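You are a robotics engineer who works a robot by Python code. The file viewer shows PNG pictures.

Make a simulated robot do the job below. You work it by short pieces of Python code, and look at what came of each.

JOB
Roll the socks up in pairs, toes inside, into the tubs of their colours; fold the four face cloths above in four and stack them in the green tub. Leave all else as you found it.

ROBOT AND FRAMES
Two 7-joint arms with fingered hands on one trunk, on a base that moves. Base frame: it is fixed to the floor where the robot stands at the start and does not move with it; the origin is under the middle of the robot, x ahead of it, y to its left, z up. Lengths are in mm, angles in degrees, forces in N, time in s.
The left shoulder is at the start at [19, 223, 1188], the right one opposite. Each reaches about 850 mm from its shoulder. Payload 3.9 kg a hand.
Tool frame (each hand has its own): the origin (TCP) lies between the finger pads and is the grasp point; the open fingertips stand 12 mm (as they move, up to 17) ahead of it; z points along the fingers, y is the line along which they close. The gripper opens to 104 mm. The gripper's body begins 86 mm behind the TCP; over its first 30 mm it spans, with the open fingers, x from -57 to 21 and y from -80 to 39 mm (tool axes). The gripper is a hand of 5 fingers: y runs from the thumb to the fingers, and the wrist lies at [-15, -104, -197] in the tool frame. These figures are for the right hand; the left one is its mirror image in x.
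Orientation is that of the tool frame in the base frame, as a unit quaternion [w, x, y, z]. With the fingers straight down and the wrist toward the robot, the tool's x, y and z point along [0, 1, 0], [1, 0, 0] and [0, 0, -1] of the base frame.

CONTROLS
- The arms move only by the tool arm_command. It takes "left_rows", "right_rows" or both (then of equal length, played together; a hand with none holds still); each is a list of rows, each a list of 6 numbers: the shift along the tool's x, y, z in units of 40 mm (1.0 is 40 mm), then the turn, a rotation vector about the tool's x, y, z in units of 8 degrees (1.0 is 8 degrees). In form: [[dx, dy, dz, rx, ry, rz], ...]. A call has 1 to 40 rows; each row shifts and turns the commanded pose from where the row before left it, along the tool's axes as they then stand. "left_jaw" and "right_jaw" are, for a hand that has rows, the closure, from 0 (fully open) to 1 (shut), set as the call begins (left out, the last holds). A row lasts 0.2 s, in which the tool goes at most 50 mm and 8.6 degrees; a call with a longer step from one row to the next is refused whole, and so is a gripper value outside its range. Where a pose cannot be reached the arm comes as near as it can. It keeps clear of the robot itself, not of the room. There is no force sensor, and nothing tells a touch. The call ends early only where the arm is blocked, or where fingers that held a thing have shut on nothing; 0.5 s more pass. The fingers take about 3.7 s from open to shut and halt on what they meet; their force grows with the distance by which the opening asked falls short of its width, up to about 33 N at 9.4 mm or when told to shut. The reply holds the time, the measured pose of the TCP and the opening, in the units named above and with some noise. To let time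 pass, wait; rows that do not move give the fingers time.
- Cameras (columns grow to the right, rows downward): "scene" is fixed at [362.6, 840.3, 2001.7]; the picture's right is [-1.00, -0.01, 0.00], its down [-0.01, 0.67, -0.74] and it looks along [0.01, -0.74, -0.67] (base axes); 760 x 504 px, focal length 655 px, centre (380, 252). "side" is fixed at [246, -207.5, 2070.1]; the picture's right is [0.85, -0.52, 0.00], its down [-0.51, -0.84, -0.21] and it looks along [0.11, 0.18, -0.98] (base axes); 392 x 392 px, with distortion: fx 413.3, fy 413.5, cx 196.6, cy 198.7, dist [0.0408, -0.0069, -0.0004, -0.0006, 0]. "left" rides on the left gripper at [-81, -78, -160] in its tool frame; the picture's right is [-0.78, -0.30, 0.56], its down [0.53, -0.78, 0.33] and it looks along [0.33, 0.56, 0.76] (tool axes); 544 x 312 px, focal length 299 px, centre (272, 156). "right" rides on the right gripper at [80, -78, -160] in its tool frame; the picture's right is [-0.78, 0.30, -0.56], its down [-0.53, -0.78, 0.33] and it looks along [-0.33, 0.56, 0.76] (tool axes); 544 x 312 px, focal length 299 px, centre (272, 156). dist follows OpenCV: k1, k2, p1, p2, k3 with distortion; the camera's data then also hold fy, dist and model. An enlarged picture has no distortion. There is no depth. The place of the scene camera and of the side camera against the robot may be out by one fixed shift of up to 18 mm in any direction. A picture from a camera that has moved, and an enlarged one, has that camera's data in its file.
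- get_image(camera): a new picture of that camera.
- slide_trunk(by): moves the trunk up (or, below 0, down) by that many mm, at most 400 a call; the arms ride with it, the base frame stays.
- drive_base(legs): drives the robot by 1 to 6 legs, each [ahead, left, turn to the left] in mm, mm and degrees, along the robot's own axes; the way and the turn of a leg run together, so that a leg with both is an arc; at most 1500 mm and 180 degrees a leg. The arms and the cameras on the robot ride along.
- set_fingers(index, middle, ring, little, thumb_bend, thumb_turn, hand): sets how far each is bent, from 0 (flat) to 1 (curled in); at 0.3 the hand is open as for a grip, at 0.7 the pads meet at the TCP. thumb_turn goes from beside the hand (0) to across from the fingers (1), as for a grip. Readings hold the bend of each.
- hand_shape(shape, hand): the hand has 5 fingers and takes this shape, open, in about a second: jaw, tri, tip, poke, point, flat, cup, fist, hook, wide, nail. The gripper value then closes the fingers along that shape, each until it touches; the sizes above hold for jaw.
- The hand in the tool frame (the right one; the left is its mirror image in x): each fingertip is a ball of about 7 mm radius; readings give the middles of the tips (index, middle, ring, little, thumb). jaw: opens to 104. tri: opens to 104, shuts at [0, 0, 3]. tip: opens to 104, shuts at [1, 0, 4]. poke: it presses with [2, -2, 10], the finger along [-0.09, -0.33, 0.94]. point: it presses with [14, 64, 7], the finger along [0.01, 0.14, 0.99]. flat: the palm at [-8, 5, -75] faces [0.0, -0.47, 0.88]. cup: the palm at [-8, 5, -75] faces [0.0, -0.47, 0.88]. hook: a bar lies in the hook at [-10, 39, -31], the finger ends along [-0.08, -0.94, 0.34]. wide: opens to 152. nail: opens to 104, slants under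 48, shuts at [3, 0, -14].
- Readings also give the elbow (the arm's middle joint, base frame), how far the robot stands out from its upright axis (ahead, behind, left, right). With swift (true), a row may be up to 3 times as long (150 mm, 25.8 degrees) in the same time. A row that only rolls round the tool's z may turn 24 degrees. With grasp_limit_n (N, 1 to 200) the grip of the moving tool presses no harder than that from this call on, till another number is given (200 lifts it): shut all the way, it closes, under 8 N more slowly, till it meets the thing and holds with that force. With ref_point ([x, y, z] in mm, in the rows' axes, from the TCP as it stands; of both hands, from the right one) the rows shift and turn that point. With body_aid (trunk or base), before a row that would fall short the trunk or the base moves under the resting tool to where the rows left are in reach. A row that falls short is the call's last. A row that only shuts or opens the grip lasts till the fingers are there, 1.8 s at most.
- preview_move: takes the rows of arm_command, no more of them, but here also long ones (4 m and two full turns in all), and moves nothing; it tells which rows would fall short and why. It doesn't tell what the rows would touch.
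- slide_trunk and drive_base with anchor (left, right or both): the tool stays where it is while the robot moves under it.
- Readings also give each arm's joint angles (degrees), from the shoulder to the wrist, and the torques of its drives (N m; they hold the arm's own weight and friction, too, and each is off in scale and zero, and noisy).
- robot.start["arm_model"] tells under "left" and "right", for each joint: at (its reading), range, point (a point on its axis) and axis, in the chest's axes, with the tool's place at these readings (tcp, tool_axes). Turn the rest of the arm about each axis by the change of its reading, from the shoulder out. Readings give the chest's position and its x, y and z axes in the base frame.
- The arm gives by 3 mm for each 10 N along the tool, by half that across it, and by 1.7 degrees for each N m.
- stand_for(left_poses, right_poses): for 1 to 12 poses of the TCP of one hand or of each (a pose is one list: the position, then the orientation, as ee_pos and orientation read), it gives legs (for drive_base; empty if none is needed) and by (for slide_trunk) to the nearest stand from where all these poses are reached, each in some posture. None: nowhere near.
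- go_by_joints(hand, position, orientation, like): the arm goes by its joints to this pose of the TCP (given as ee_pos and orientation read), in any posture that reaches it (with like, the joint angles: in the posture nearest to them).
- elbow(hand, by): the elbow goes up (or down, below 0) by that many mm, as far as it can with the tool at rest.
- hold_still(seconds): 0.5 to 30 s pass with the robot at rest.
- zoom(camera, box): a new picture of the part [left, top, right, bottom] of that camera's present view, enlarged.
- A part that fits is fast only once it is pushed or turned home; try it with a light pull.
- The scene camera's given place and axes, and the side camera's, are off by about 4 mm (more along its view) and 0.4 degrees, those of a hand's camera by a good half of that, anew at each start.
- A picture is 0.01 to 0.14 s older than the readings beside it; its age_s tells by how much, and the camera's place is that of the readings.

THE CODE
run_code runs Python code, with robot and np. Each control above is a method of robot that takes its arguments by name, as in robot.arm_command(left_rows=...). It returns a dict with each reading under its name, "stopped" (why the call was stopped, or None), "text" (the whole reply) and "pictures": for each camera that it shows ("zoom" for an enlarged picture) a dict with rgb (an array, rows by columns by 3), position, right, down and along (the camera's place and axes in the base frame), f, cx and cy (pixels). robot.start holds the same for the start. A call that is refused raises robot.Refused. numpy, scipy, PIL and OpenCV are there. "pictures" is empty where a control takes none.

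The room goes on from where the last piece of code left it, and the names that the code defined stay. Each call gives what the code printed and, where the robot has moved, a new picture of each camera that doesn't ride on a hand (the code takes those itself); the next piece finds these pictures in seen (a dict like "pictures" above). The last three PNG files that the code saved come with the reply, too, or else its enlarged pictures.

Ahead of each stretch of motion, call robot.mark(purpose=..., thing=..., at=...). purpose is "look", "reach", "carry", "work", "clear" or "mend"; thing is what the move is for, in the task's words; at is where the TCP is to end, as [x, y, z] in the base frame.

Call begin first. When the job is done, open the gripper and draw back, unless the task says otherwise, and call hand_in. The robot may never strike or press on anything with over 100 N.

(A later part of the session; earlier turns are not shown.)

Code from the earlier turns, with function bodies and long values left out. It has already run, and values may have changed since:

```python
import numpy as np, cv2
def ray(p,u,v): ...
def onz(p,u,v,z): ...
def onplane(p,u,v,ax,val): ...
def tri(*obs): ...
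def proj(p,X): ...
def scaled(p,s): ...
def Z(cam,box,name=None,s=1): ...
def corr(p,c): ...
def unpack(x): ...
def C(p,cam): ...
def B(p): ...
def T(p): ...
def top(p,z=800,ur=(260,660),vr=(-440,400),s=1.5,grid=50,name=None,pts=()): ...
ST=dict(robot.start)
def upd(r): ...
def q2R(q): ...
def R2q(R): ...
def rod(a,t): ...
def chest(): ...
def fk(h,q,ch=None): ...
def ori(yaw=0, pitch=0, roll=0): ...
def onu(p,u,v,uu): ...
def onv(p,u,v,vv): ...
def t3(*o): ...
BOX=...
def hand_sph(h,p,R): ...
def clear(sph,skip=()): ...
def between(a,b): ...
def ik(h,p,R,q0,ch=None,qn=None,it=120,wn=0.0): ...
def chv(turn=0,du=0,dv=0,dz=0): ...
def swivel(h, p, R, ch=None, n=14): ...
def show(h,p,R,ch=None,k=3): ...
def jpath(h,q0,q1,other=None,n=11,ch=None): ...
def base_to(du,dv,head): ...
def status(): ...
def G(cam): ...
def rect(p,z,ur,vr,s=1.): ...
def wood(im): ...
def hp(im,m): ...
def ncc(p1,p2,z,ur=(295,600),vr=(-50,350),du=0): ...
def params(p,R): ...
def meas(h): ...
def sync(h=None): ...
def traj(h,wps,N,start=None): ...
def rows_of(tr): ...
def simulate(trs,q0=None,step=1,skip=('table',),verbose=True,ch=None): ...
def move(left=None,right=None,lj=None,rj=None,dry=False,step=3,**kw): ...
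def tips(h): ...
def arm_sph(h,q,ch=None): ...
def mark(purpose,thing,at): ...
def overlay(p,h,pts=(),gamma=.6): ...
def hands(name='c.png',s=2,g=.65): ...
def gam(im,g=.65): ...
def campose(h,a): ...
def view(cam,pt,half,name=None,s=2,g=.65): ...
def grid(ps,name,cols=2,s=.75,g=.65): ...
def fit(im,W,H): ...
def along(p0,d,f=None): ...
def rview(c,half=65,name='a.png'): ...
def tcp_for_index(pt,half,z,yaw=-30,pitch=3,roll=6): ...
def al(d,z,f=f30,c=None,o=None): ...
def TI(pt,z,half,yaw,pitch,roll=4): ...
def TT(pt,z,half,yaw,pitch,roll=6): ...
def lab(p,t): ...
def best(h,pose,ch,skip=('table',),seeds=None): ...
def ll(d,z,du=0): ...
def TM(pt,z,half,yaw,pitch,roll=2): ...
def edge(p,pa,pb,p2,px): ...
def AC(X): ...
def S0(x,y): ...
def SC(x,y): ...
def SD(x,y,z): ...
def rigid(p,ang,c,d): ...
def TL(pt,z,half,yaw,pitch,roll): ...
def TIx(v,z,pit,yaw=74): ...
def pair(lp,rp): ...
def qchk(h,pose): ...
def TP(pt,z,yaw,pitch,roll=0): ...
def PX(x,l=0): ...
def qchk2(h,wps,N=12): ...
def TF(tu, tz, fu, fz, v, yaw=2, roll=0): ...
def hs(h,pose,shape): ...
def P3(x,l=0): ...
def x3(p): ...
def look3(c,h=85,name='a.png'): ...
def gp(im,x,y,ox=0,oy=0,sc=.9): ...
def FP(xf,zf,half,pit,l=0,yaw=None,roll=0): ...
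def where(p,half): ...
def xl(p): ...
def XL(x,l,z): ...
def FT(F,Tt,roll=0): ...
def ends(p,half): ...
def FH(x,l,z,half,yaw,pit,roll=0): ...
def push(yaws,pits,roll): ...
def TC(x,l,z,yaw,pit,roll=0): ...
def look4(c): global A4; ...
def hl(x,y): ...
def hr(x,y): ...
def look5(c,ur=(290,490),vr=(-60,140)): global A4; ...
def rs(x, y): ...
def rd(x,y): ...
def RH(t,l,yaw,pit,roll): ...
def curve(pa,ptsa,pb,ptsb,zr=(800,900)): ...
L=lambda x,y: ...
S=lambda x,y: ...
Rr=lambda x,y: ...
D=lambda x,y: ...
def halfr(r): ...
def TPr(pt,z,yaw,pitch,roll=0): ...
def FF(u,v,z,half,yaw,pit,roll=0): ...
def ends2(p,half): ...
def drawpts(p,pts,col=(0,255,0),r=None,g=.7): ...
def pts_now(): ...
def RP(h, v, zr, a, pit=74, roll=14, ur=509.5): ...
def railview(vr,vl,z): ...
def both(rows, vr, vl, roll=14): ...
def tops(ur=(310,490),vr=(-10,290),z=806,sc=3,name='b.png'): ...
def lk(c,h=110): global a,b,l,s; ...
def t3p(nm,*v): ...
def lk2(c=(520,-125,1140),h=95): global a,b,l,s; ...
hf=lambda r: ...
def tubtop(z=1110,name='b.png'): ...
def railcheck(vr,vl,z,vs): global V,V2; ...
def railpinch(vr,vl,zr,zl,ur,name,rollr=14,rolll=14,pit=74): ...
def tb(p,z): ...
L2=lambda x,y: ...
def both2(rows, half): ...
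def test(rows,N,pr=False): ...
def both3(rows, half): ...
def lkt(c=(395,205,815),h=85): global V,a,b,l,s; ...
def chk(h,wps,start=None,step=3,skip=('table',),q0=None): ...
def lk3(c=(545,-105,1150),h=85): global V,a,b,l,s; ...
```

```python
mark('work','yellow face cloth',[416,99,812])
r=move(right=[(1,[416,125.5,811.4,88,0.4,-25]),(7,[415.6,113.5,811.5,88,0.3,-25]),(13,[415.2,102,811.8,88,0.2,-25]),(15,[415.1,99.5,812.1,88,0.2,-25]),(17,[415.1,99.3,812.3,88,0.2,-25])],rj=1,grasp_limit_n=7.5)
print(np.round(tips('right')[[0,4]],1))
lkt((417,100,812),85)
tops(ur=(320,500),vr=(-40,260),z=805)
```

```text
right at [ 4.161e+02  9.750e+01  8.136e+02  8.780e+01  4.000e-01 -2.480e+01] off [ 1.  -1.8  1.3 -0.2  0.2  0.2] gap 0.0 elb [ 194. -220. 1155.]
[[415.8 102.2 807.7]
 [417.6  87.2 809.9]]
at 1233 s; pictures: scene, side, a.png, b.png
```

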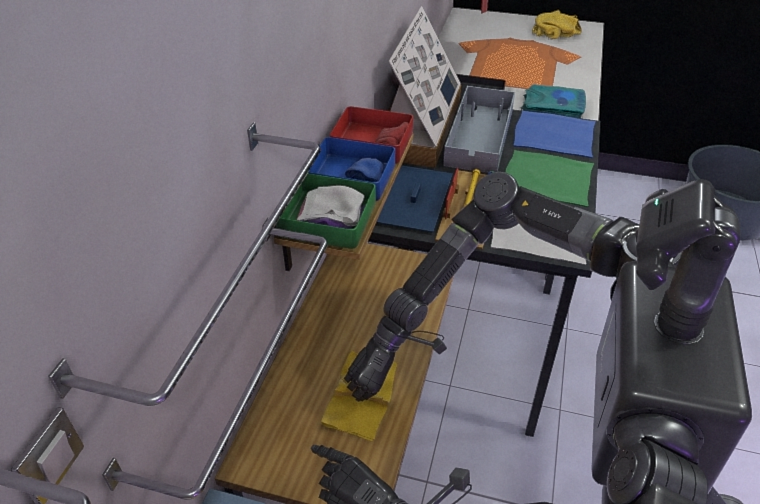

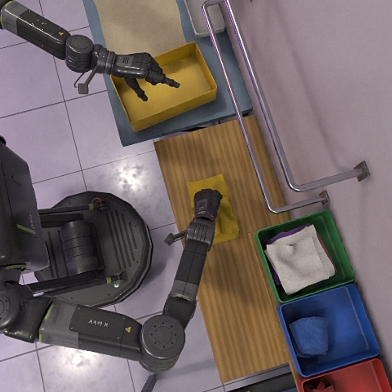

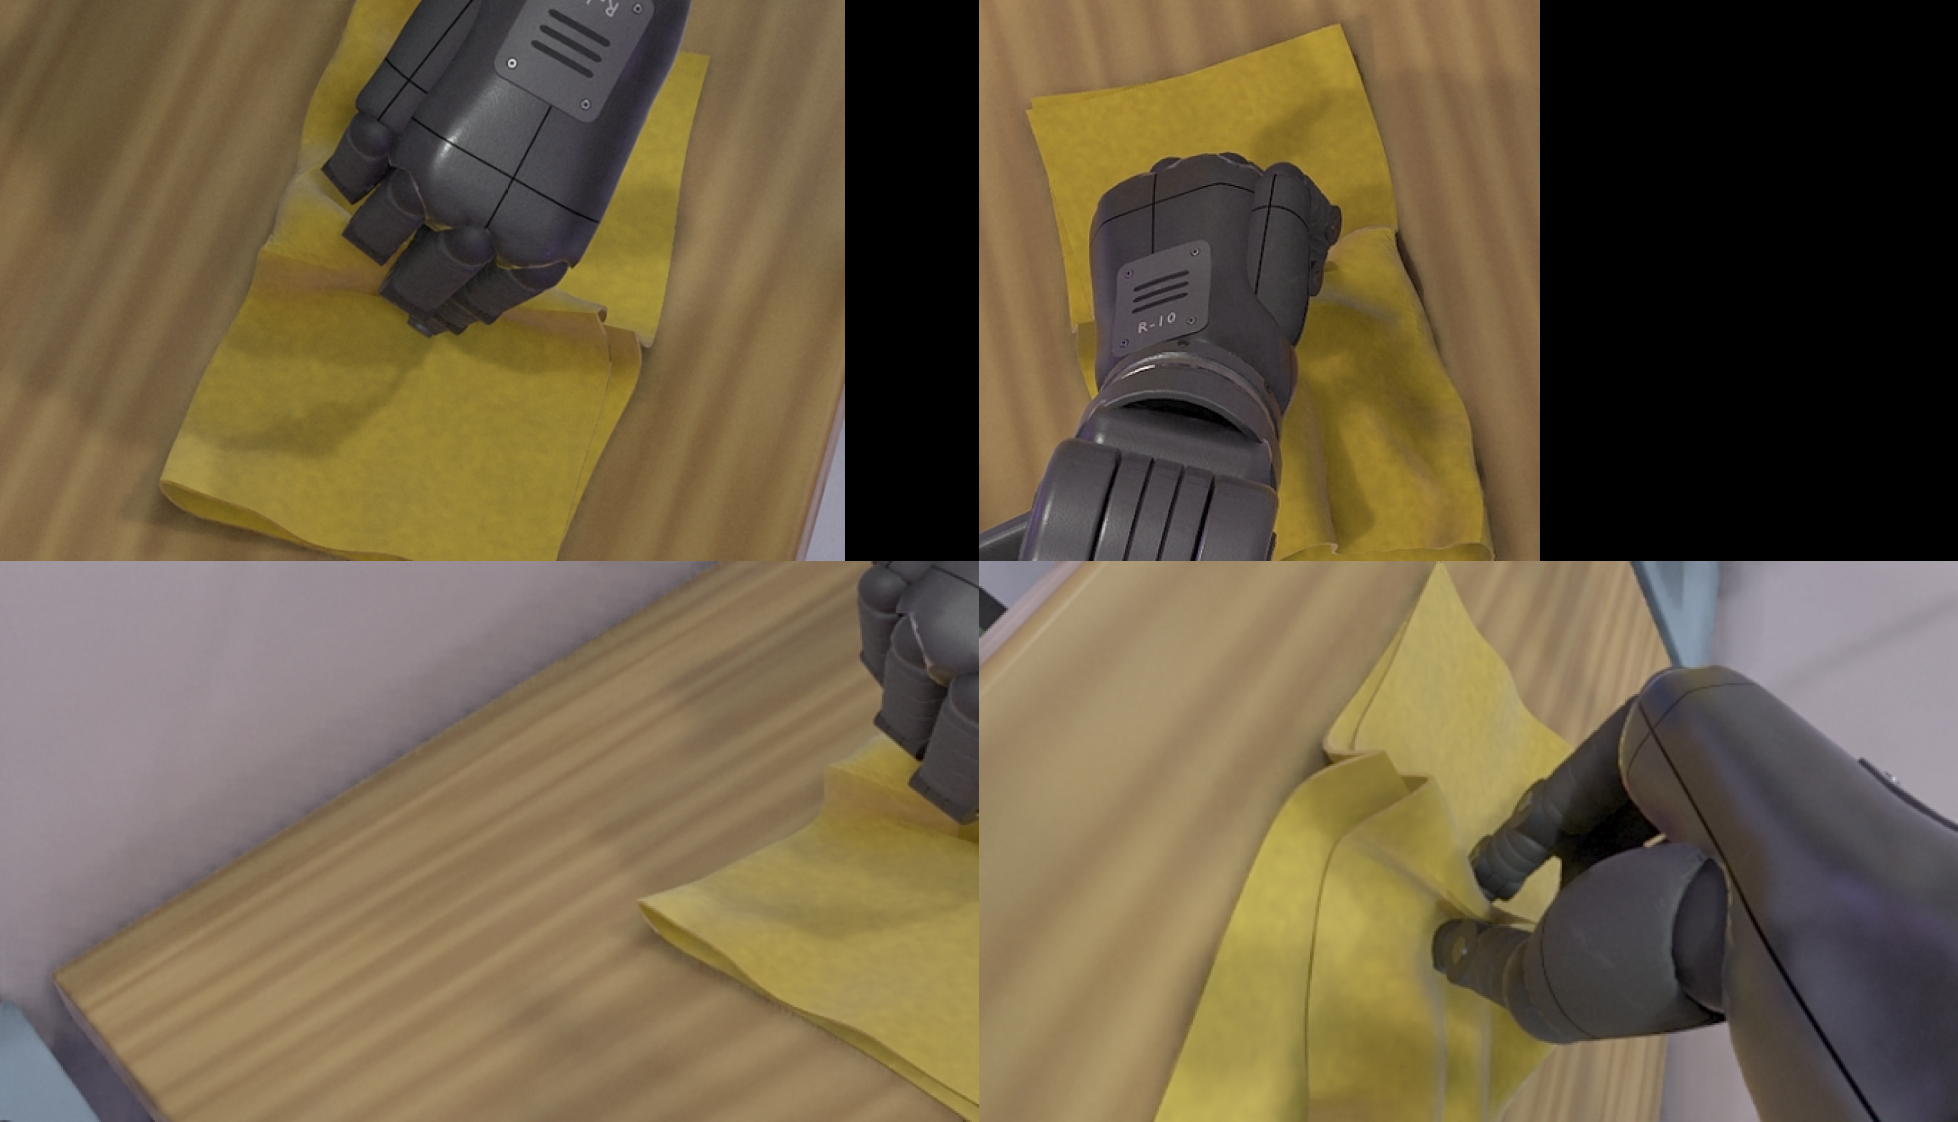

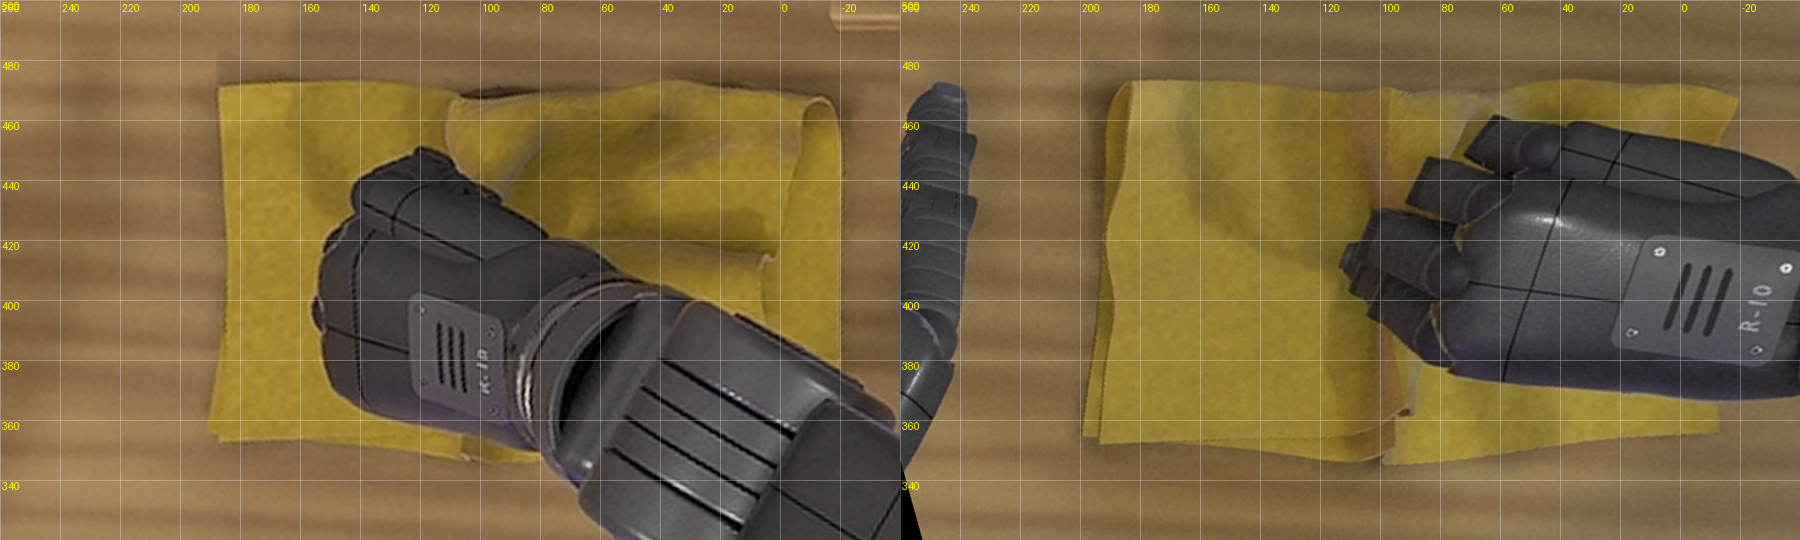

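```python
W=[(3,[415,99.3,826,88,1,-25]),(9,[411,98,895,86,6,-25]),(14,[385,88,975,83,13,-25])]
trs=move(right=W,dry=True,step=5)
mark('work','yellow face cloth',W[-1][1])
r=move(right=W)
lkt((385,88,925),85);print(np.round(tips('right')[[0,4]],1))
```

```text
max step 22.1 2.0
 0 r [  87   32 -118   90   83  -15  -34] e0 [(92, 'shelf', 'wrist'), (110, 'tubs', 'wrist')] | (321, 'fm', 'kn')
 5 r [  89   35 -117   93   86  -16  -36] e0 [(79, 'shelf', 'wrist'), (93, 'tubs', 'wrist')] | (305, 'fm', 'lit')
10 r [  95   41 -115  101   87  -17  -32] e0 [(77, 'shelf', 'wrist'), (83, 'tubs', 'wrist')] | (276, 'fm', 'fm')
14 r [ 101   49 -113  111   85  -18  -24] e0 [(93, 'shelf', 'flange'), (99, 'tubs', 'flange')] | (260, 'fm', 'fm')
every row is in reach
right fingertips at the last pose, as now bent (base frame): [[397.0, -13.0, 971.0], [374.0, -26.0, 1029.0], [383.0, -35.0, 1043.0], [390.0, -42.0, 1052.0], [393.0, -28.0, 969.0]]
right at [386.   85.8 975.5  82.7  13.  -25.1] off [ 1.  -2.2  0.5 -0.3 -0.  -0.1] gap 0.0 elb [ 139. -292. 1219.]
[[386.3  91.7 970.7]
 [386.8  76.5 969.7]]
at 1239 s; pictures: scene, side, a.png
```

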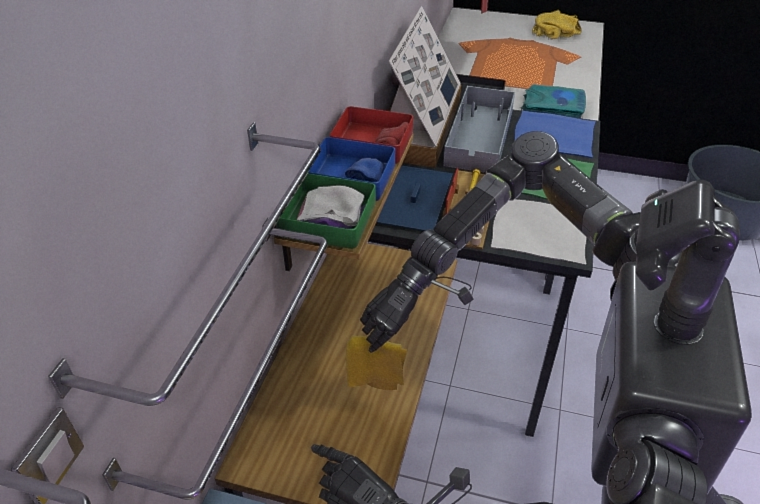

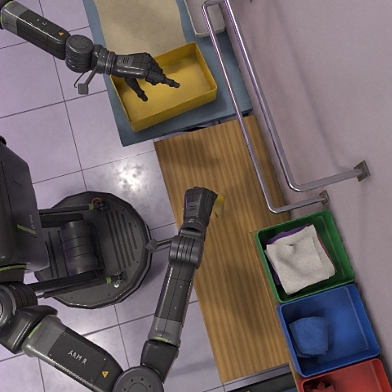

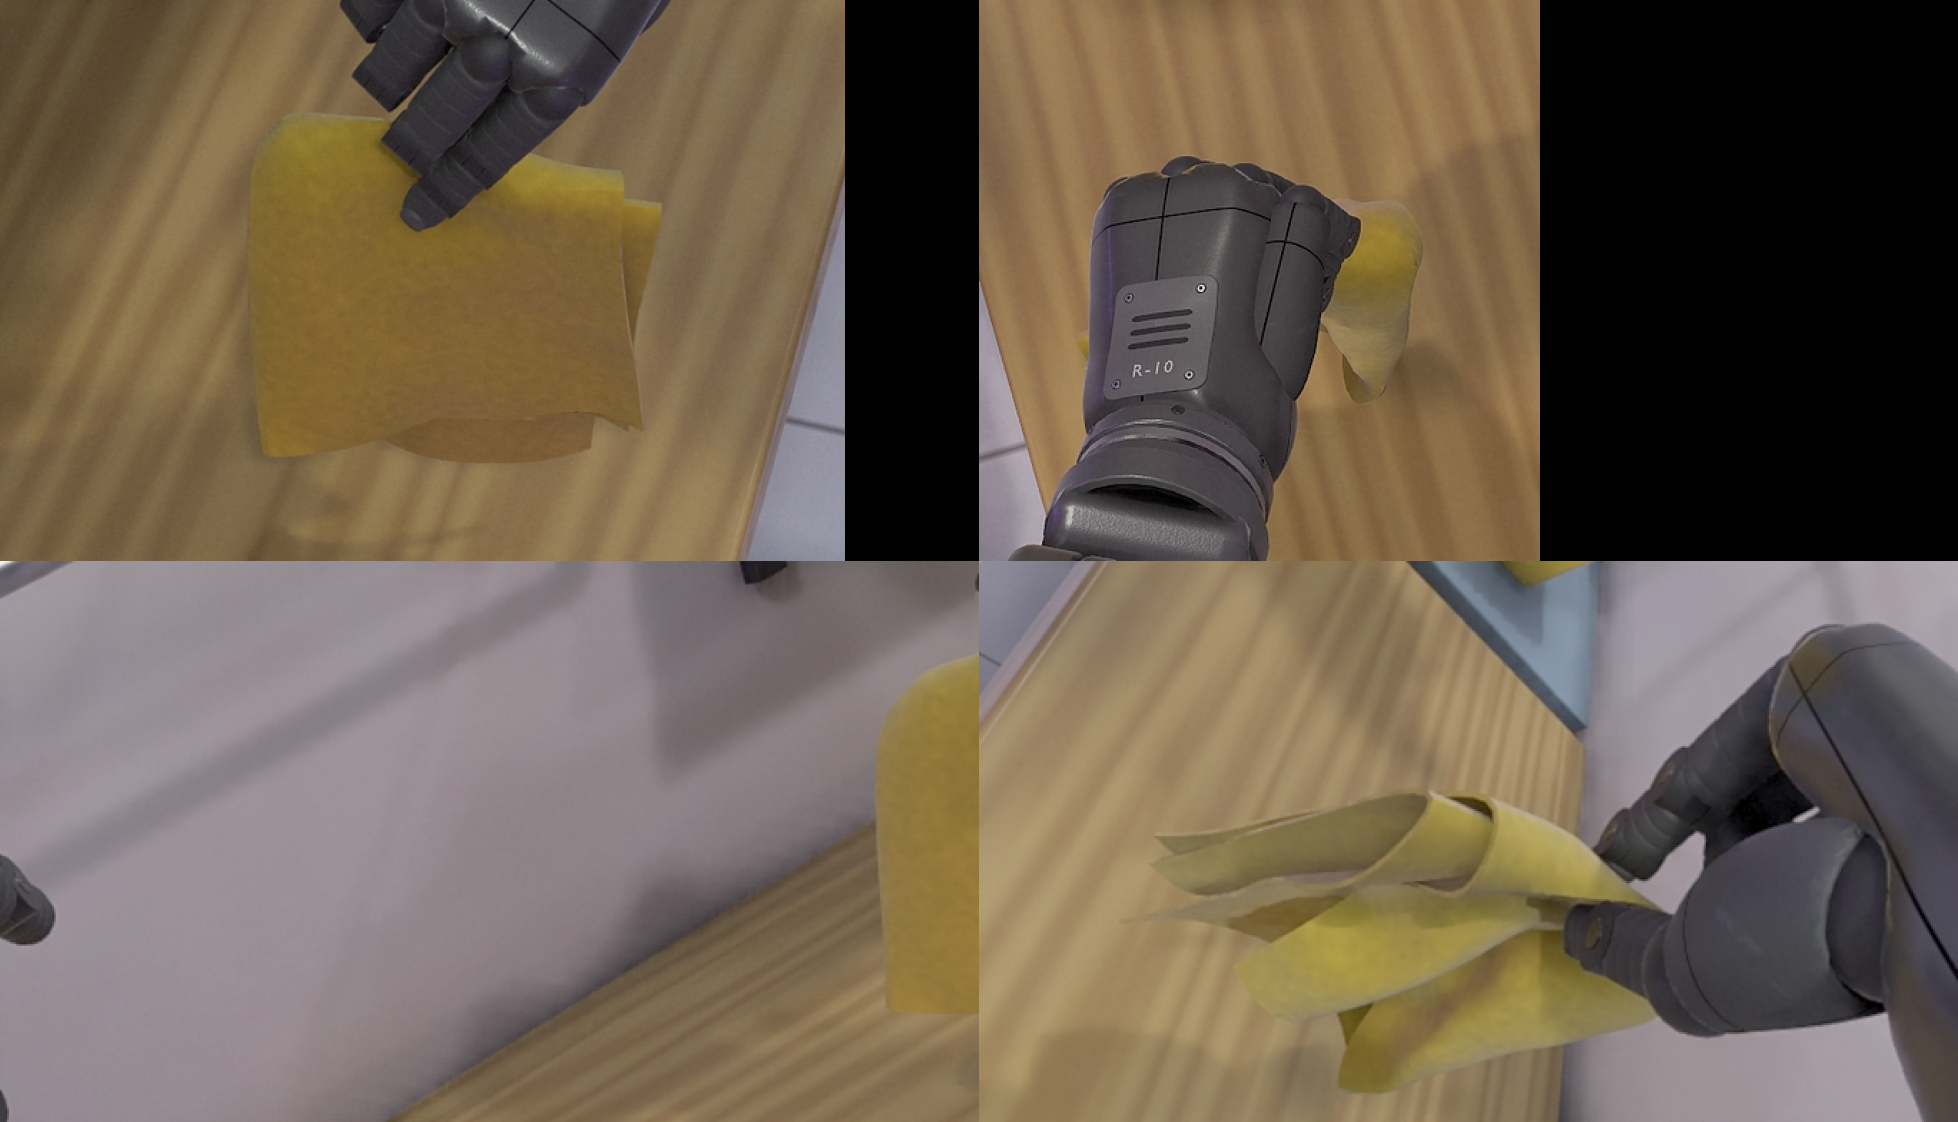

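```python
t3p('idx F1 corner',S(268,456),L(886,1006))
t3p('idx hem corner',S(642,430),Rr(1155,836))
t3p('inner hem corner',S(590,448),Rr(1122,921))
t3p('crest hem',S(661,203),Rr(1430,792))
t3p('crest F1',S(285,115),D(1420,245))
t3p('thumb F1 corner',D(1368,403),Rr(1345,1088))
P=[[540,-180,1250,87,0,-27],[540,-140,1208,87,-4,-27],[540,-92,1160,87,-8,-27]]
poses=[list(B(p[:3]))+list(R2q(ori(*p[3:]))) for p in P]
r=robot.stand_for(right_poses=[[float(x) for x in p] for p in poses]);print(r['text'][:600])
```

```text
idx F1 corner [424. 131. 880.] [0.6, 0.6]
idx hem corner [317.  89. 879.] [0.4, 0.4]
inner hem corner [335.  77. 846.] [1.1, 1.1]
crest hem [316.  77. 975.] [1.3, 1.3]
crest F1 [434.  77. 977.] [1.9, 1.9]
thumb F1 corner [414.  47. 863.] [0.5, 0.5]
legs: [[150.0, -75.0, 0.0]]
by: 0.0
at 1241 s; pictures: scene, side
```

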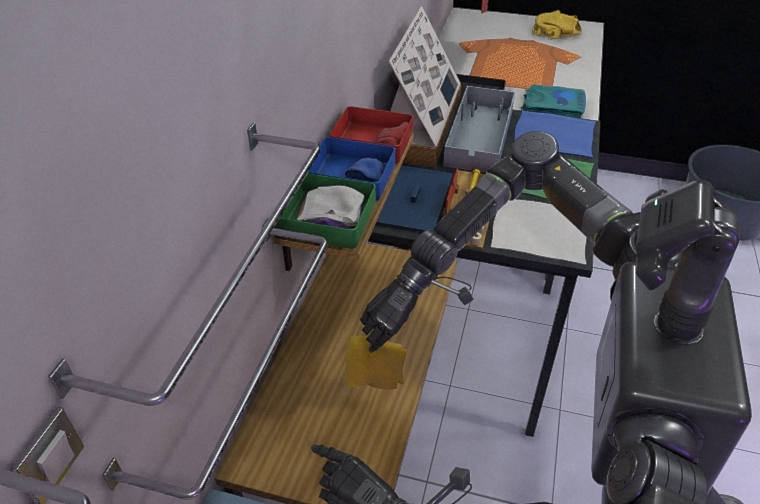

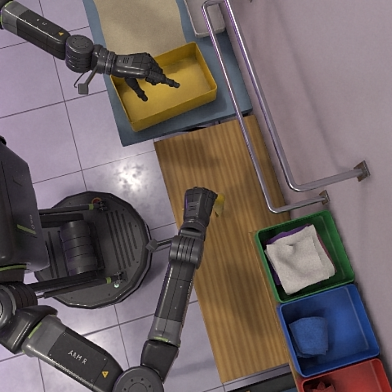

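```python
W=[(7,[352,30,1085,82,24,-25]),(14,[345,-50,1228,82,37,-26]),(19,[395,-86,1296,84,46,-27]),(25,[498,-88,1298,86,49,-27]),(30,[548,-76,1286,86,50,-27])]
trs=move(right=W,dry=True,step=3)
q=simulate({'right':trs['right']},verbose=False)
LAY3=[(3,[548,-67,1270,86,50,-27]),(6,[548,-80,1250,86,50,-27]),(9,[548,-98,1228,86,49,-27]),(14,[548,-135,1196,86,45,-27]),(20,[548,-168,1174,86,36,-27])]
chk('right',LAY3,start=W[-1][1],q0=q,step=2);
```

```text
max step 25.5 2.1
 0 r [ 101   49 -113  111   85  -18  -23] e0 [(93, 'shelf', 'flange'), (99, 'tubs', 'flange')] | (260, 'fm', 'fm')
 3 r [ 103   54 -111  114   92  -19  -30] e0 [(90, 'shelf', 'palm'), (97, 'tubs', 'palm')] | (271, 'fm', 'fm')
 6 r [ 104   65 -103  118  110  -23  -44] e0 [(97, 'tubs', 'palm'), (104, 'shelf', 'kn')] | (305, 'fm', 'fm')
 9 r [104  72 -94 117 126 -30 -55] e0 [(97, 'tubs', 'kn'), (115, 'shelf', 'thm')] | (351, 'fm', 'fm')
12 r [106  76 -87 113 138 -37 -61] e0 [(122, 'tubs', 'thm'), (143, 'shelf', 'thm')] | (411, 'fm', 'fm')
15 r [107  78 -83 107 147 -43 -65] e0 [(132, 'uprail', 'lit'), (134, 'urail2', 'lit')] | (466, 'fm', 'fm')
18 r [106  73 -80  94 155 -48 -70] e0 [(113, 'uprail', 'lit'), (116, 'urail2', 'lit')] | (513, 'fm', 'fm')
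21 r [104  65 -79  81 159 -52 -76] e0 [(81, 'uprail', 'fm'), (85, 'urail2', 'fm')] | (523, 'fm', 'fm')
24 r [102  55 -78  64 161 -59 -81] e0 [(53, 'uprail', 'fm'), (57, 'urail2', 'fm')] | (526, 'cam', 'up')
27 r [102  46 -77  49 162 -64 -85] e0 [(38, 'uprail', 'fm'), (42, 'urail2', 'fm')] | (509, 'cam', 'up')
30 r [101  40 -77  40 162 -67 -88] e0 [(32, 'uprail', 'fm'), (37, 'urail2', 'fm')] | (497, 'cam', 'up')
every row is in reach
right fingertips at the last pose, as now bent (base frame): [[512.0, -213.0, 1286.0], [477.0, -255.0, 1320.0], [484.0, -270.0, 1328.0], [489.0, -282.0, 1333.0], [510.0, -224.0, 1276.0]]
max step 10.4 2.0
 0 r [101  40 -77  40 162 -67 -88] e0 [(32, 'uprail', 'fm'), (37, 'urail2', 'fm')] | (497, 'cam', 'up')
 2 r [ 99  41 -76  43 162 -65 -88] e0 [(30, 'uprail', 'fm'), (35, 'urail2', 'fm')] | (498, 'cam', 'up')
 4 r [ 98  42 -76  45 162 -64 -89] e0 [(38, 'uprail', 'fm'), (42, 'urail2', 'fm')] | (500, 'cam', 'up')
 6 r [ 96  43 -75  44 162 -65 -91] e0 [(56, 'uprail', 'fm'), (56, 'wall', 'lit')] | (500, 'cam', 'up')
 8 r [ 95  43 -74  42 162 -67 -92] e0 [(46, 'tubs', 'thm'), (56, 'wall', 'lit')] | (501, 'cam', 'up')
10 r [ 94  43 -74  40 162 -69 -94] e0 [(33, 'tubs', 'thm'), (56, 'wall', 'lit')] | (501, 'cam', 'up')
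12 r [ 94  43 -75  36 161 -73 -96] e0 [(20, 'tubs', 'thm'), (56, 'wall', 'lit')] | (500, 'cam', 'up')
14 r [ 94  42 -75  32 160 -76 -97] e0 [(11, 'tubs', 'thm'), (56, 'wall', 'lit')] | (498, 'cam', 'up')
16 r [ 95  41 -77  28 158 -80 -99] e0 [(5, 'tubs', 'thm'), (55, 'wall', 'lit')] | (496, 'cam', 'up')
18 r [  97   39  -79   22  156  -83 -101] e0 [(0, 'tubs', 'thm'), (55, 'wall', 'lit')] | (492, 'cam', 'up')
20 r [  97   38  -80   19  155  -85 -102] e0 [(-1, 'tubs', 'thm'), (55, 'wall', 'lit')] | (490, 'cam', 'up')
at 1243 s; pictures: scene, side
```

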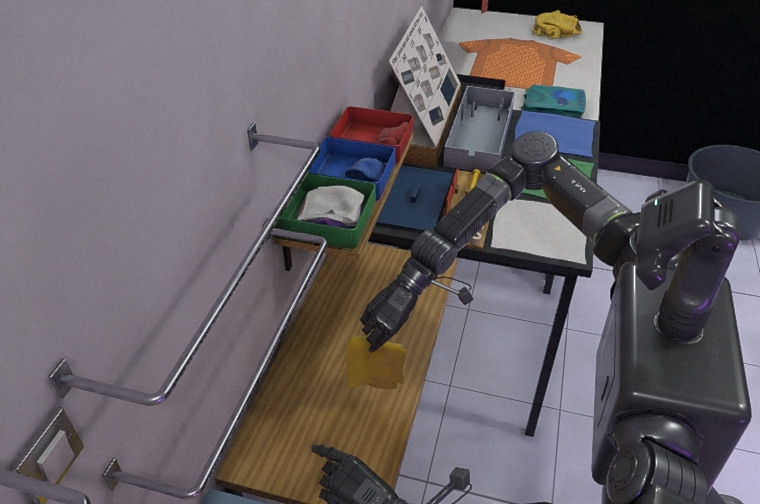

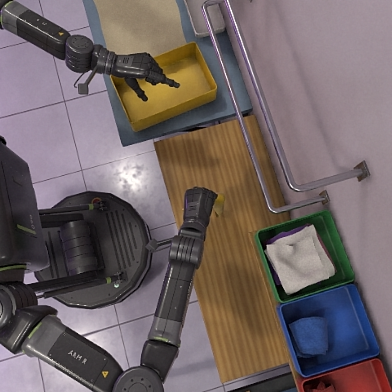

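```python
full=W+[(30+n,p) for n,p in LAY3]
tr=traj('right',full,50)
idx=list(range(0,30,2))+list(range(30,51))
print(len(idx))
print(robot.preview_move(right_rows=rows_of(tr[idx]))['text'])
print(ST['right_joint angles'],T(ST['right_elbow']).round())
```

```text
36
every row is in reach
right fingertips at the last pose, as now bent (base frame): [[487.0, -301.0, 1173.0], [455.0, -335.0, 1218.0], [463.0, -348.0, 1229.0], [468.0, -358.0, 1236.0], [484.0, -315.0, 1166.0]]
[101.3, 48.6, -112.5, 110.6, 84.7, -18.4, -23.0] [ 139. -292. 1219.]
at 1245 s; pictures: scene, side
```

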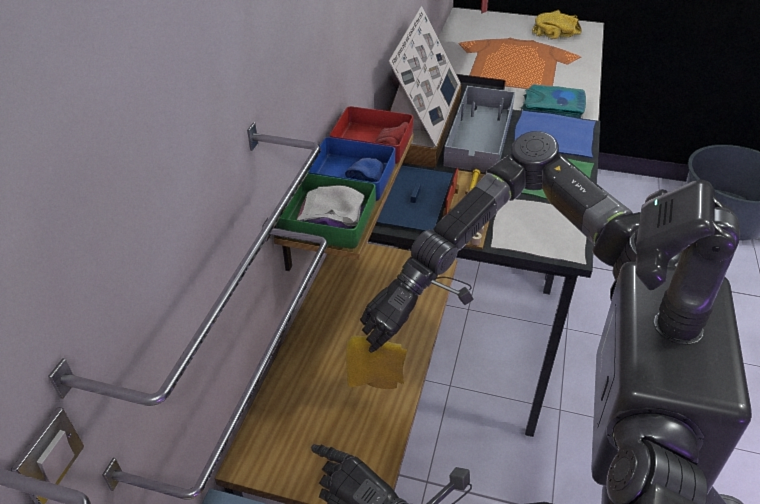

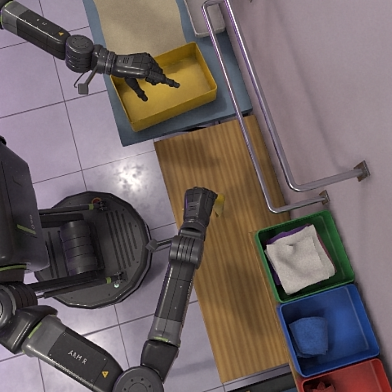

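```python
mark('carry','yellow face cloth',W[-1][1])
r=move(right=W)
print(ST['right_joint angles'])
V=[view('scene',(545,-75,1215),90,s=1),view('side',(545,-75,1200),105,s=1),view('right',(530,-75,1190),60,s=1),view('right',(545,-75,1220),95,s=1)]
grid(V,'a.png',cols=2,s=.9,g=.8);a,s,l,b=V
```

```text
right at [ 550.1  -77.9 1286.6   85.2   49.7  -26.5] off [ 2.1 -1.9  0.6 -0.8 -0.3  0.5] gap 0.0 elb [ 181. -243. 1207.]
[92.8, 37.1, -50.8, 40.1, 138.2, -70.4, -79.9]
at 1253 s; pictures: scene, side, a.png
```

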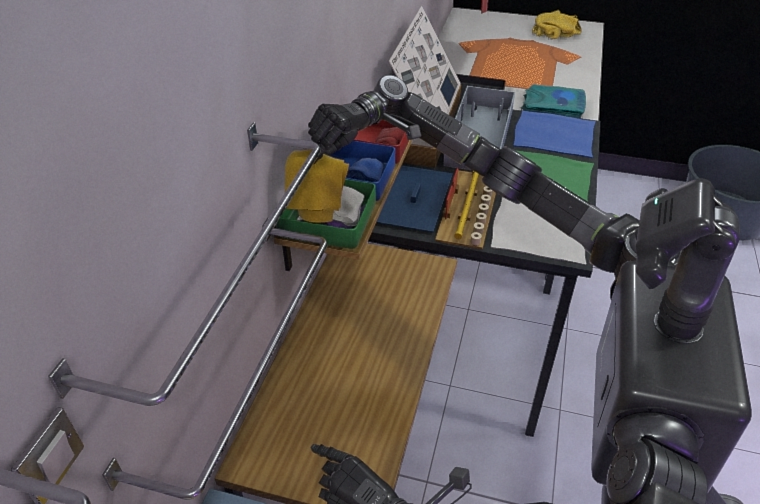

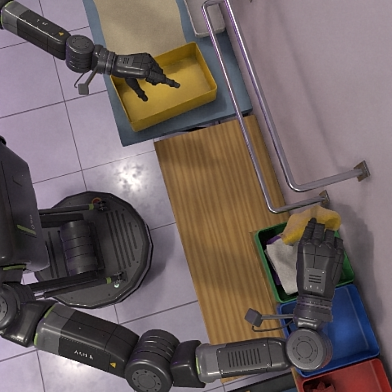

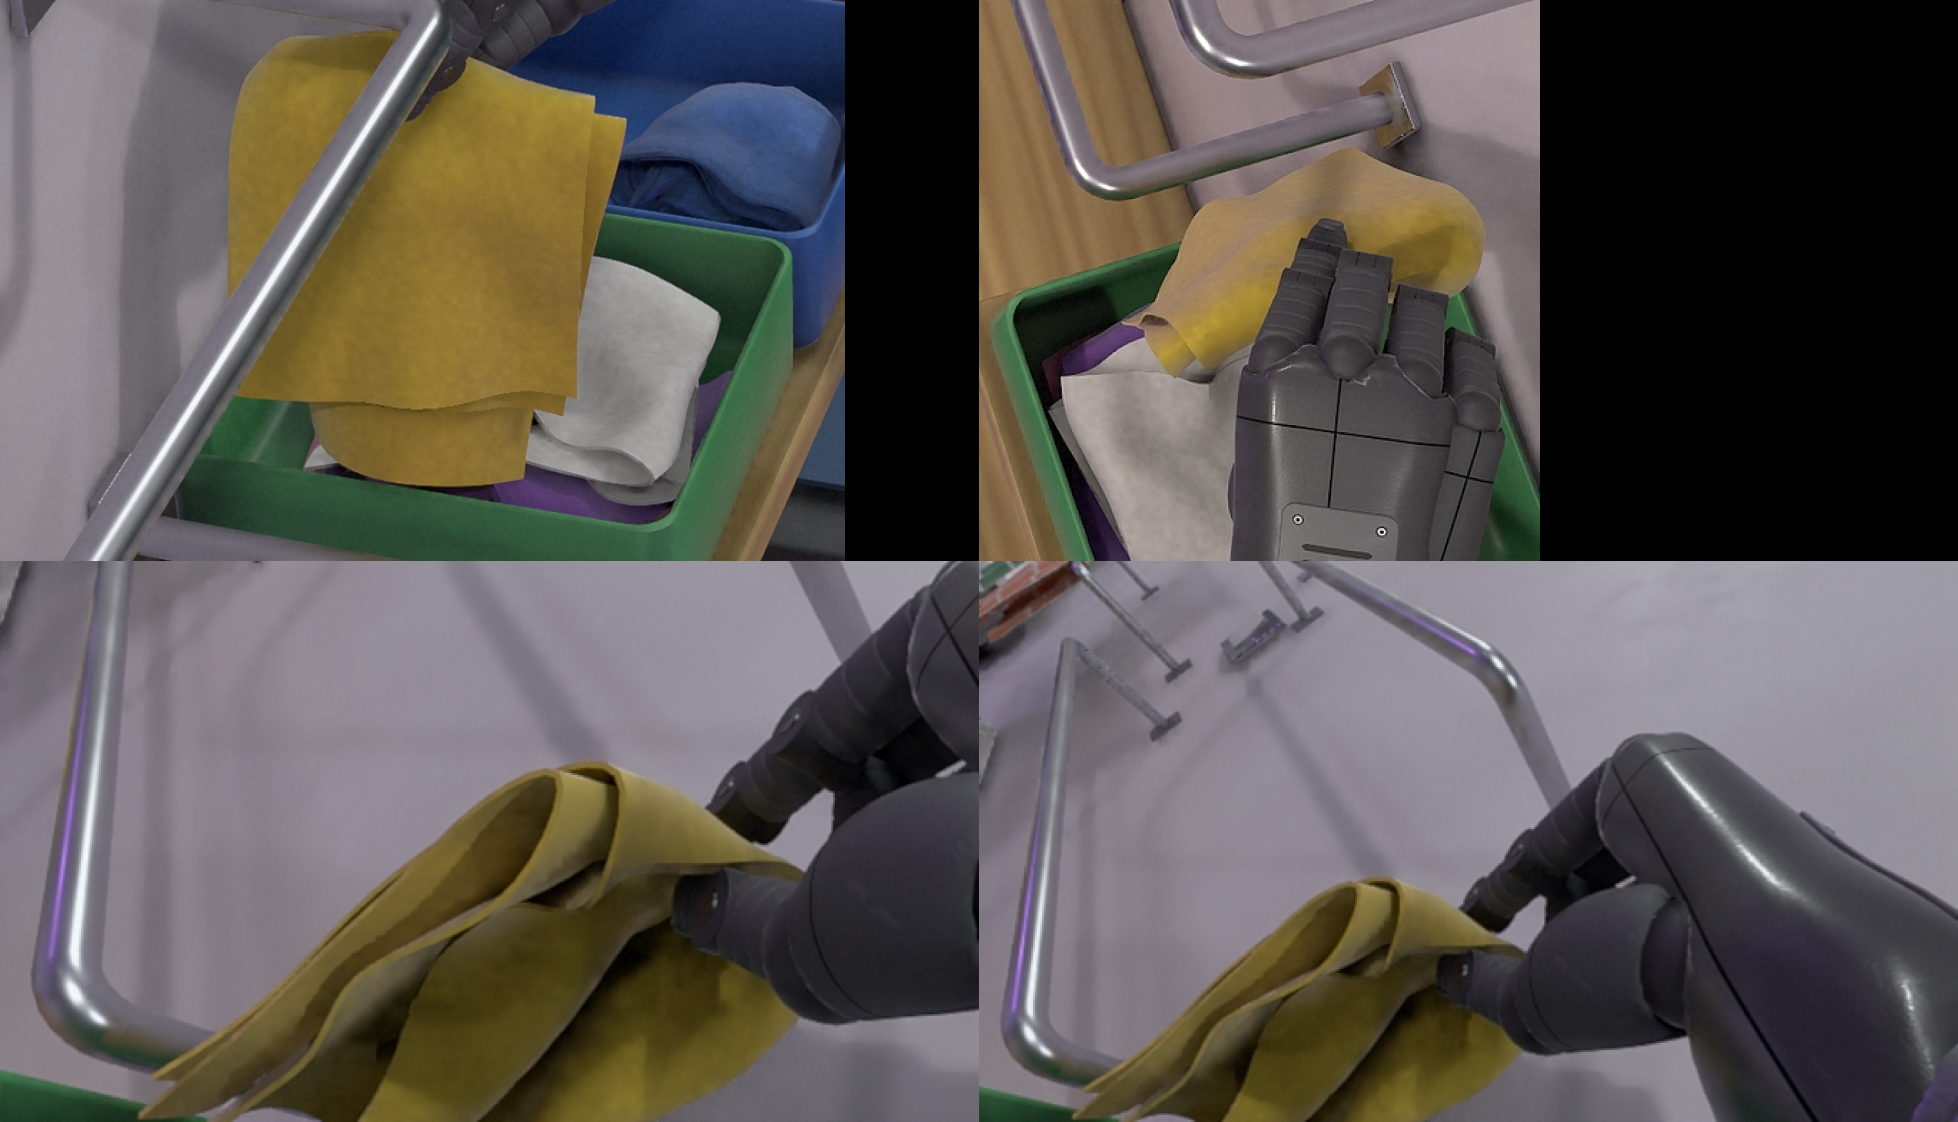

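```python
t3p('idx outer hem corner',S(576,396),D(1122,322),L(153,1078))
t3p('idx inner hem corner',S(564,413),L(138,1116))
t3p('crest hem',S(626,120),L(552,770))
t3p('idx F1 corner',S(228,392),D(1352,150))
for nm,o in (('inner hem corner',S(523,479)),('inner bottom mid',S(420,485)),('inner F1',S(312,415))):
    print(nm,[np.round(onv(*o,vv)) for vv in (-85,-70,-55)])
print(np.round(tips('right')[[0,4]],1))
```

```text
idx outer hem corner [ 496.  -74. 1181.] [0.1, 2.0, 2.0]
idx inner hem corner [ 501.  -75. 1172.] [0.8, 0.8]
crest hem [ 482.  -96. 1276.] [0.0, 0.0]
idx F1 corner [ 599.  -35. 1190.] [1.4, 1.4]
inner hem corner [array([ 521.,  -85., 1132.]), array([ 515.,  -70., 1145.]), array([ 509.,  -55., 1158.])]
inner bottom mid [array([ 558.,  -85., 1121.]), array([ 552.,  -70., 1134.]), array([ 545.,  -55., 1147.])]
inner F1 [array([ 595.,  -85., 1143.]), array([ 588.,  -70., 1156.]), array([ 581.,  -55., 1169.])]
[[ 550.3  -70.3 1286.3]
 [ 551.7  -81.9 1276.5]]
at 1253 s; pictures: none, as the robot has not moved
```

```python
W=[(3,[548,-73,1270,86,50,-27]),(6,[548,-86,1249,86,50,-27]),(10,[548,-112,1219,86,47,-27])]
mark('carry','yellow face cloth',[548,-170,1172])
r=move(right=W)
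V=[view('scene',(545,-95,1180),85,s=1),view('side',(545,-95,1170),100,s=1),view('right',(530,-105,1160),50,s=1),view('right',(545,-95,1180),95,s=1)]
grid(V,'a.png',cols=2,s=.9,g=.7);a,s,l,b=V
```

```text
right at [ 549.3 -113.9 1219.7   86.    46.8  -27. ] off [ 1.3 -1.9  0.7  0.  -0.2 -0. ] gap 0.0 elb [ 175. -252. 1181.]
at 1255 s; pictures: scene, side, a.png
```

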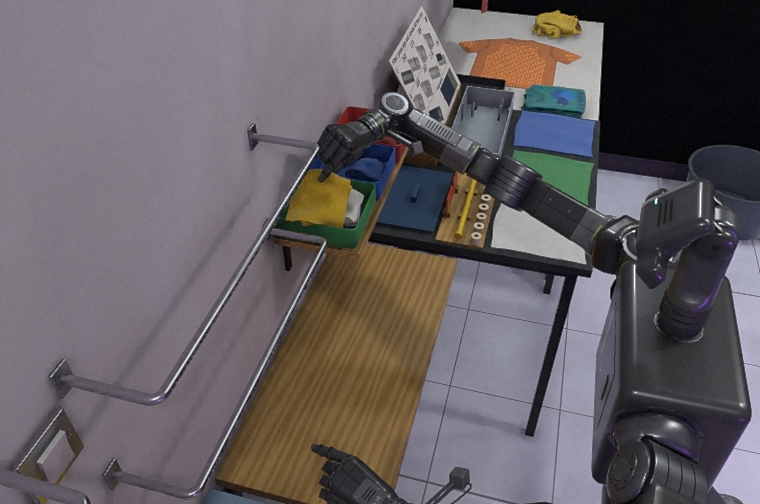

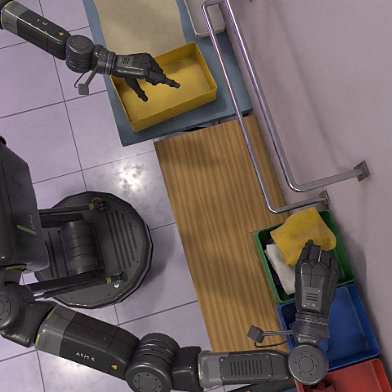

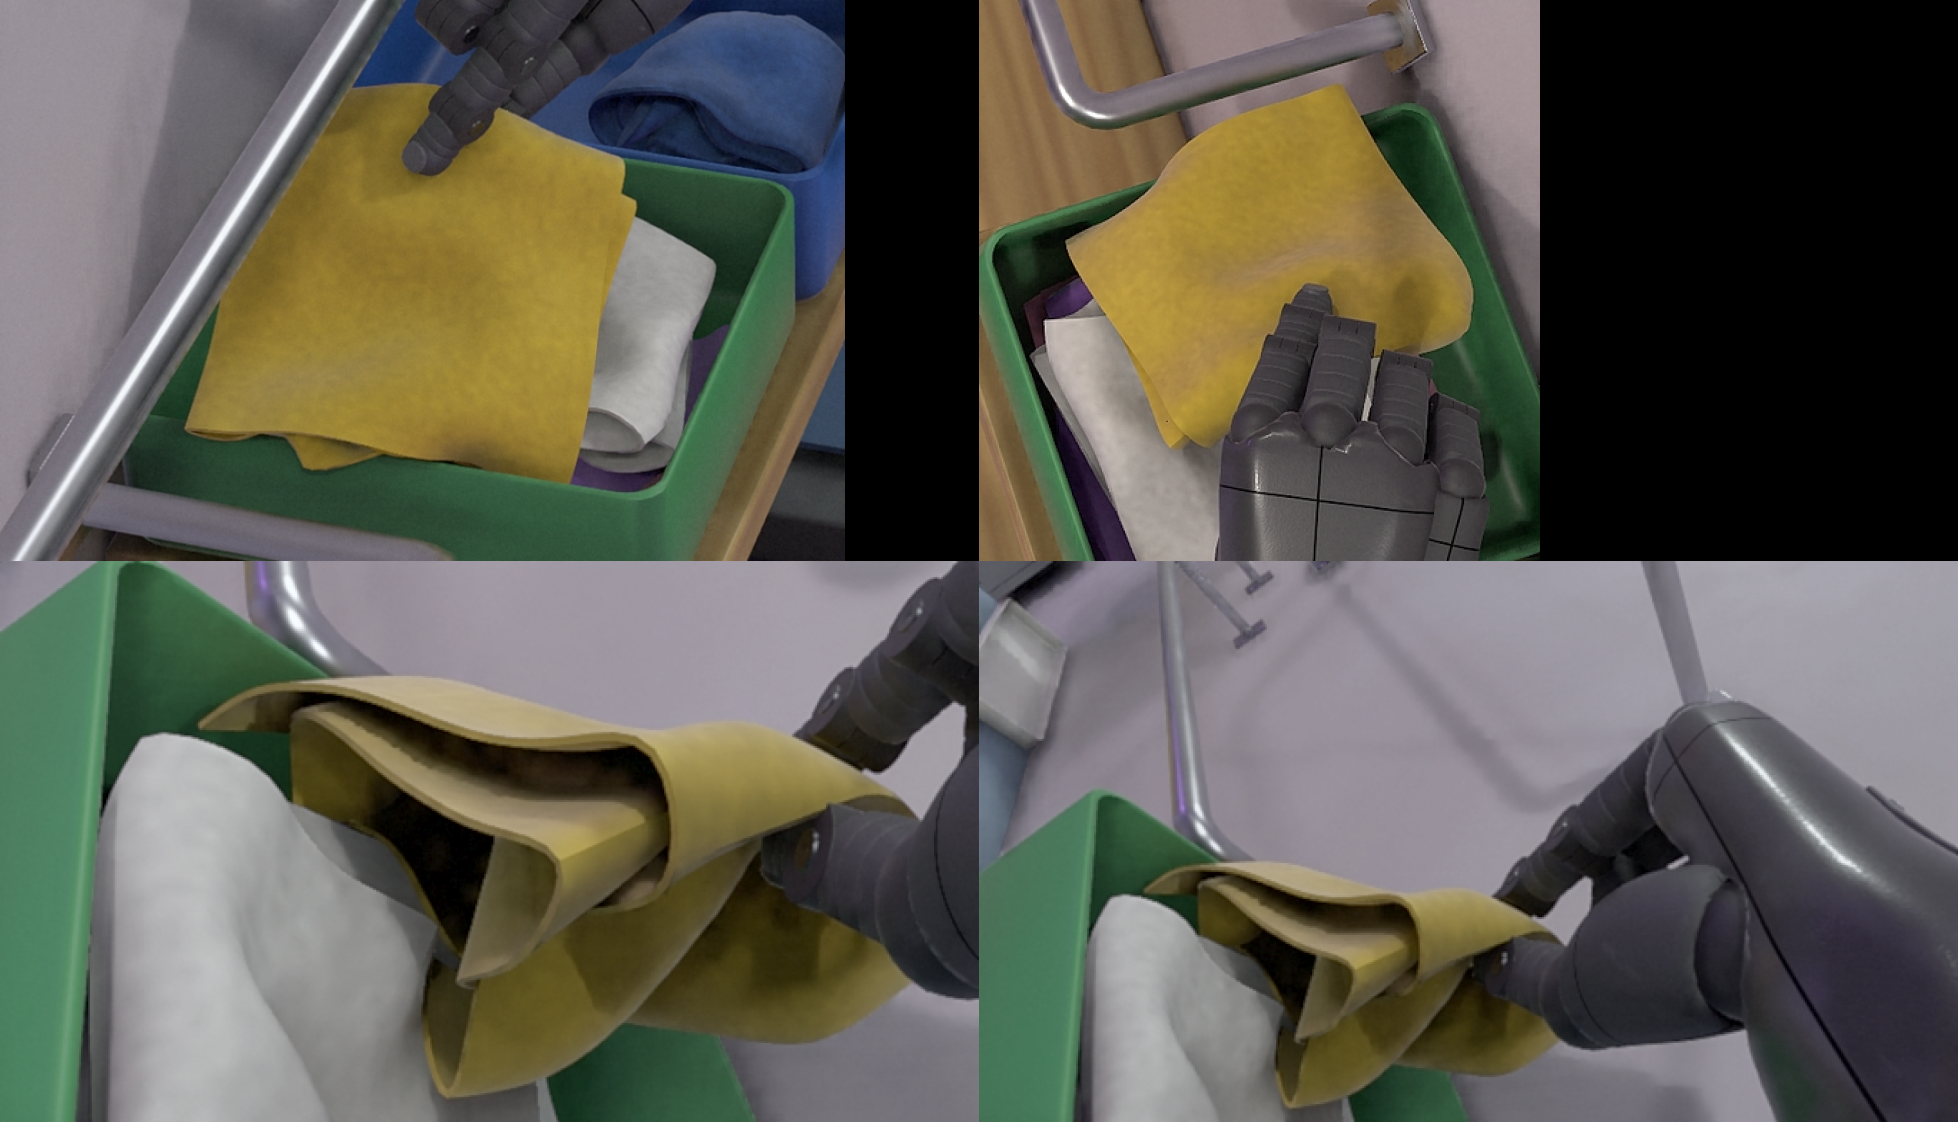

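```python
for nm,o in (('outer corner',L(430,960)),('outer lobe',L(445,1095)),('inner kink',L(465,985)),('edge a',L(370,830)),('edge b',L(295,802)),('edge c',L(295,712)),('top corner',L(200,726)),('inner crest',L(555,860))):
    print(nm,[np.round(T(onz(*o,zz))) for zz in (1145,1160,1175)])
t3p('top corner',L(200,726),D(1067,240))
t3p('inner crest',L(555,860),S(634,200),D(1172,447))
t3p('outer crest',L(665,780),S(624,158))
t3p('poke',S(305,468),D(1200,135))
```

```text
outer corner [array([ 532., -107., 1145.]), array([ 509., -128., 1160.]), array([ 486., -149., 1175.])]
outer lobe [array([ 529., -134., 1145.]), array([ 506., -151., 1160.]), array([ 484., -168., 1175.])]
inner kink [array([ 541., -109., 1145.]), array([ 516., -130., 1160.]), array([ 492., -151., 1175.])]
edge a [array([ 521.,  -80., 1145.]), array([ 500., -106., 1160.]), array([ 479., -132., 1175.])]
edge b [array([ 503.,  -84., 1145.]), array([ 485., -109., 1160.]), array([ 467., -135., 1175.])]
edge c [array([ 505.,  -57., 1145.]), array([ 487.,  -87., 1160.]), array([ 469., -116., 1175.])]
top corner [array([ 483.,  -79., 1145.]), array([ 469., -105., 1160.]), array([ 454., -131., 1175.])]
inner crest [array([ 593.,  -47., 1145.]), array([ 560.,  -79., 1160.]), array([ 527., -110., 1175.])]
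top corner [ 493.  -58. 1133.] [1.4, 1.4]
inner crest [ 493. -141. 1190.] [1.2, 0.1, 1.2]
outer crest [ 496. -140. 1207.] [0.6, 0.6]
poke [ 555.  -34. 1152.] [8.5, 8.5]
at 1255 s; pictures: none, as the robot has not moved
```

```python
W=[(4,[546,-110,1268,85,46,-27]),(8,[525,-118,1298,74,40,-26]),(14,[455,-128,1302,42,24,-25]),(20,[398,-131,1278,10,7,-24]),(24,[388,-131,1240,-3,0,-24])]
trs=move(right=W,dry=True,step=2)
q=simulate({'right':trs['right']},verbose=False)
LAY4=[(7,[465,-131,1233,-3,-2,-24]),(11,[510,-131,1218,-3,-2,-24]),(15,[550,-131,1192,-3,1,-24]),(21,[582,-131,1164,-3,5,-24])]
chk('right',LAY4,start=W[-1][1],q0=q,step=3,skip=('table','tubs'));
print(BOX['wall'],BOX['tubs'])
```

```text
max step 16.3 6.5
 0 r [ 86  39 -48  39 138 -75 -87] e0 [(32, 'tubs', 'thm'), (56, 'wall', 'lit')] | (494, 'cam', 'up')
 2 r [ 89  39 -49  38 137 -75 -86] e0 [(52, 'tubs', 'thm'), (56, 'wall', 'lit')] | (493, 'cam', 'up')
 4 r [ 93  39 -50  37 135 -75 -83] e0 [(58, 'wall', 'lit'), (67, 'uprail', 'fm')] | (493, 'cam', 'up')
 6 r [ 94  42 -52  45 132 -70 -76] e0 [(61, 'uprail', 'fm'), (65, 'urail2', 'fm')] | (501, 'cam', 'up')
 8 r [ 95  48 -55  58 127 -62 -66] e0 [(60, 'uprail', 'fm'), (64, 'urail2', 'fm')] | (513, 'cam', 'up')
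10 r [ 98  55 -61  72 117 -55 -50] e0 [(58, 'uprail', 'fm'), (62, 'urail2', 'fm')] | (526, 'cam', 'up')
12 r [106  60 -69  85 100 -53 -27] e0 [(60, 'uprail', 'fm'), (64, 'urail2', 'fm')] | (536, 'cam', 'up')
14 r [113  61 -74  94  85 -60  -7] e0 [(65, 'uprail', 'fm'), (69, 'urail2', 'fm')] | (535, 'cam', 'cam')
16 r [118  58 -78  98  76 -72   7] e0 [(74, 'uprail', 'fm'), (77, 'urail2', 'fm')] | (503, 'cam', 'cam')
18 r [122  55 -81 100  72 -85  18] e0 [(86, 'uprail', 'fm'), (89, 'urail2', 'fm')] | (476, 'cam', 'cam')
20 r [123  51 -83  99  71 -94  26] e0 [(98, 'uprail', 'fm'), (101, 'urail2', 'fm')] | (458, 'cam', 'cam')
22 r [ 123   48  -86   98   70 -101   33] e0 [(103, 'uprail', 'kn'), (106, 'urail2', 'kn')] | (442, 'cam', 'cam')
24 r [ 122   47  -87   98   70 -104   37] e0 [(103, 'tubs', 'fm'), (109, 'uprail', 'kn')] | (434, 'cam', 'cam')
every row is in reach
right fingertips at the last pose, as now bent (base frame): [[346.0, -231.0, 1235.0], [343.0, -214.0, 1297.0], [339.0, -225.0, 1311.0], [334.0, -233.0, 1321.0], [331.0, -229.0, 1237.0]]
max step 14.6 1.0
 0 r [ 122   47  -87   98   70 -104   37] e0 [(109, 'uprail', 'kn'), (111, 'urail2', 'kn')] | (434, 'cam', 'cam')
 3 r [ 121   44  -88   92   70 -102   35] e0 [(94, 'uprail', 'kn'), (97, 'urail2', 'kn')] | (435, 'kn', 'cam')
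 6 r [119  39 -89  81  68 -98  30] e0 [(66, 'uprail', 'palm'), (69, 'urail2', 'palm')] | (433, 'fm', 'cam')
 9 r [117  35 -90  72  67 -94  26] e0 [(47, 'uprail', 'heel'), (51, 'urail2', 'heel')] | (431, 'fm', 'cam')
12 r [114  31 -91  64  65 -89  23] e0 [(31, 'uprail', 'flange'), (35, 'urail2', 'flange')] | (427, 'fm', 'cam')
15 r [112  29 -92  60  63 -84  24] e0 [(20, 'uprail', 'wrist'), (22, 'wall', 'fm')] | (419, 'fm', 'cam')
18 r [109  28 -92  57  60 -79  25] e0 [(2, 'wall', 'fm'), (9, 'uprail', 'wrist')] | (412, 'fm', 'cam')
21 r [108  27 -93  56  59 -77  26] e0 [(-8, 'wall', 'fm'), (6, 'uprail', 'wrist')] | (409, 'fm', 'cam')
([631, -2000, 0], [900, 2000, 3000]) ([452, -530, 1094], [630, -48, 1157])
at 1257 s; pictures: scene, side
```

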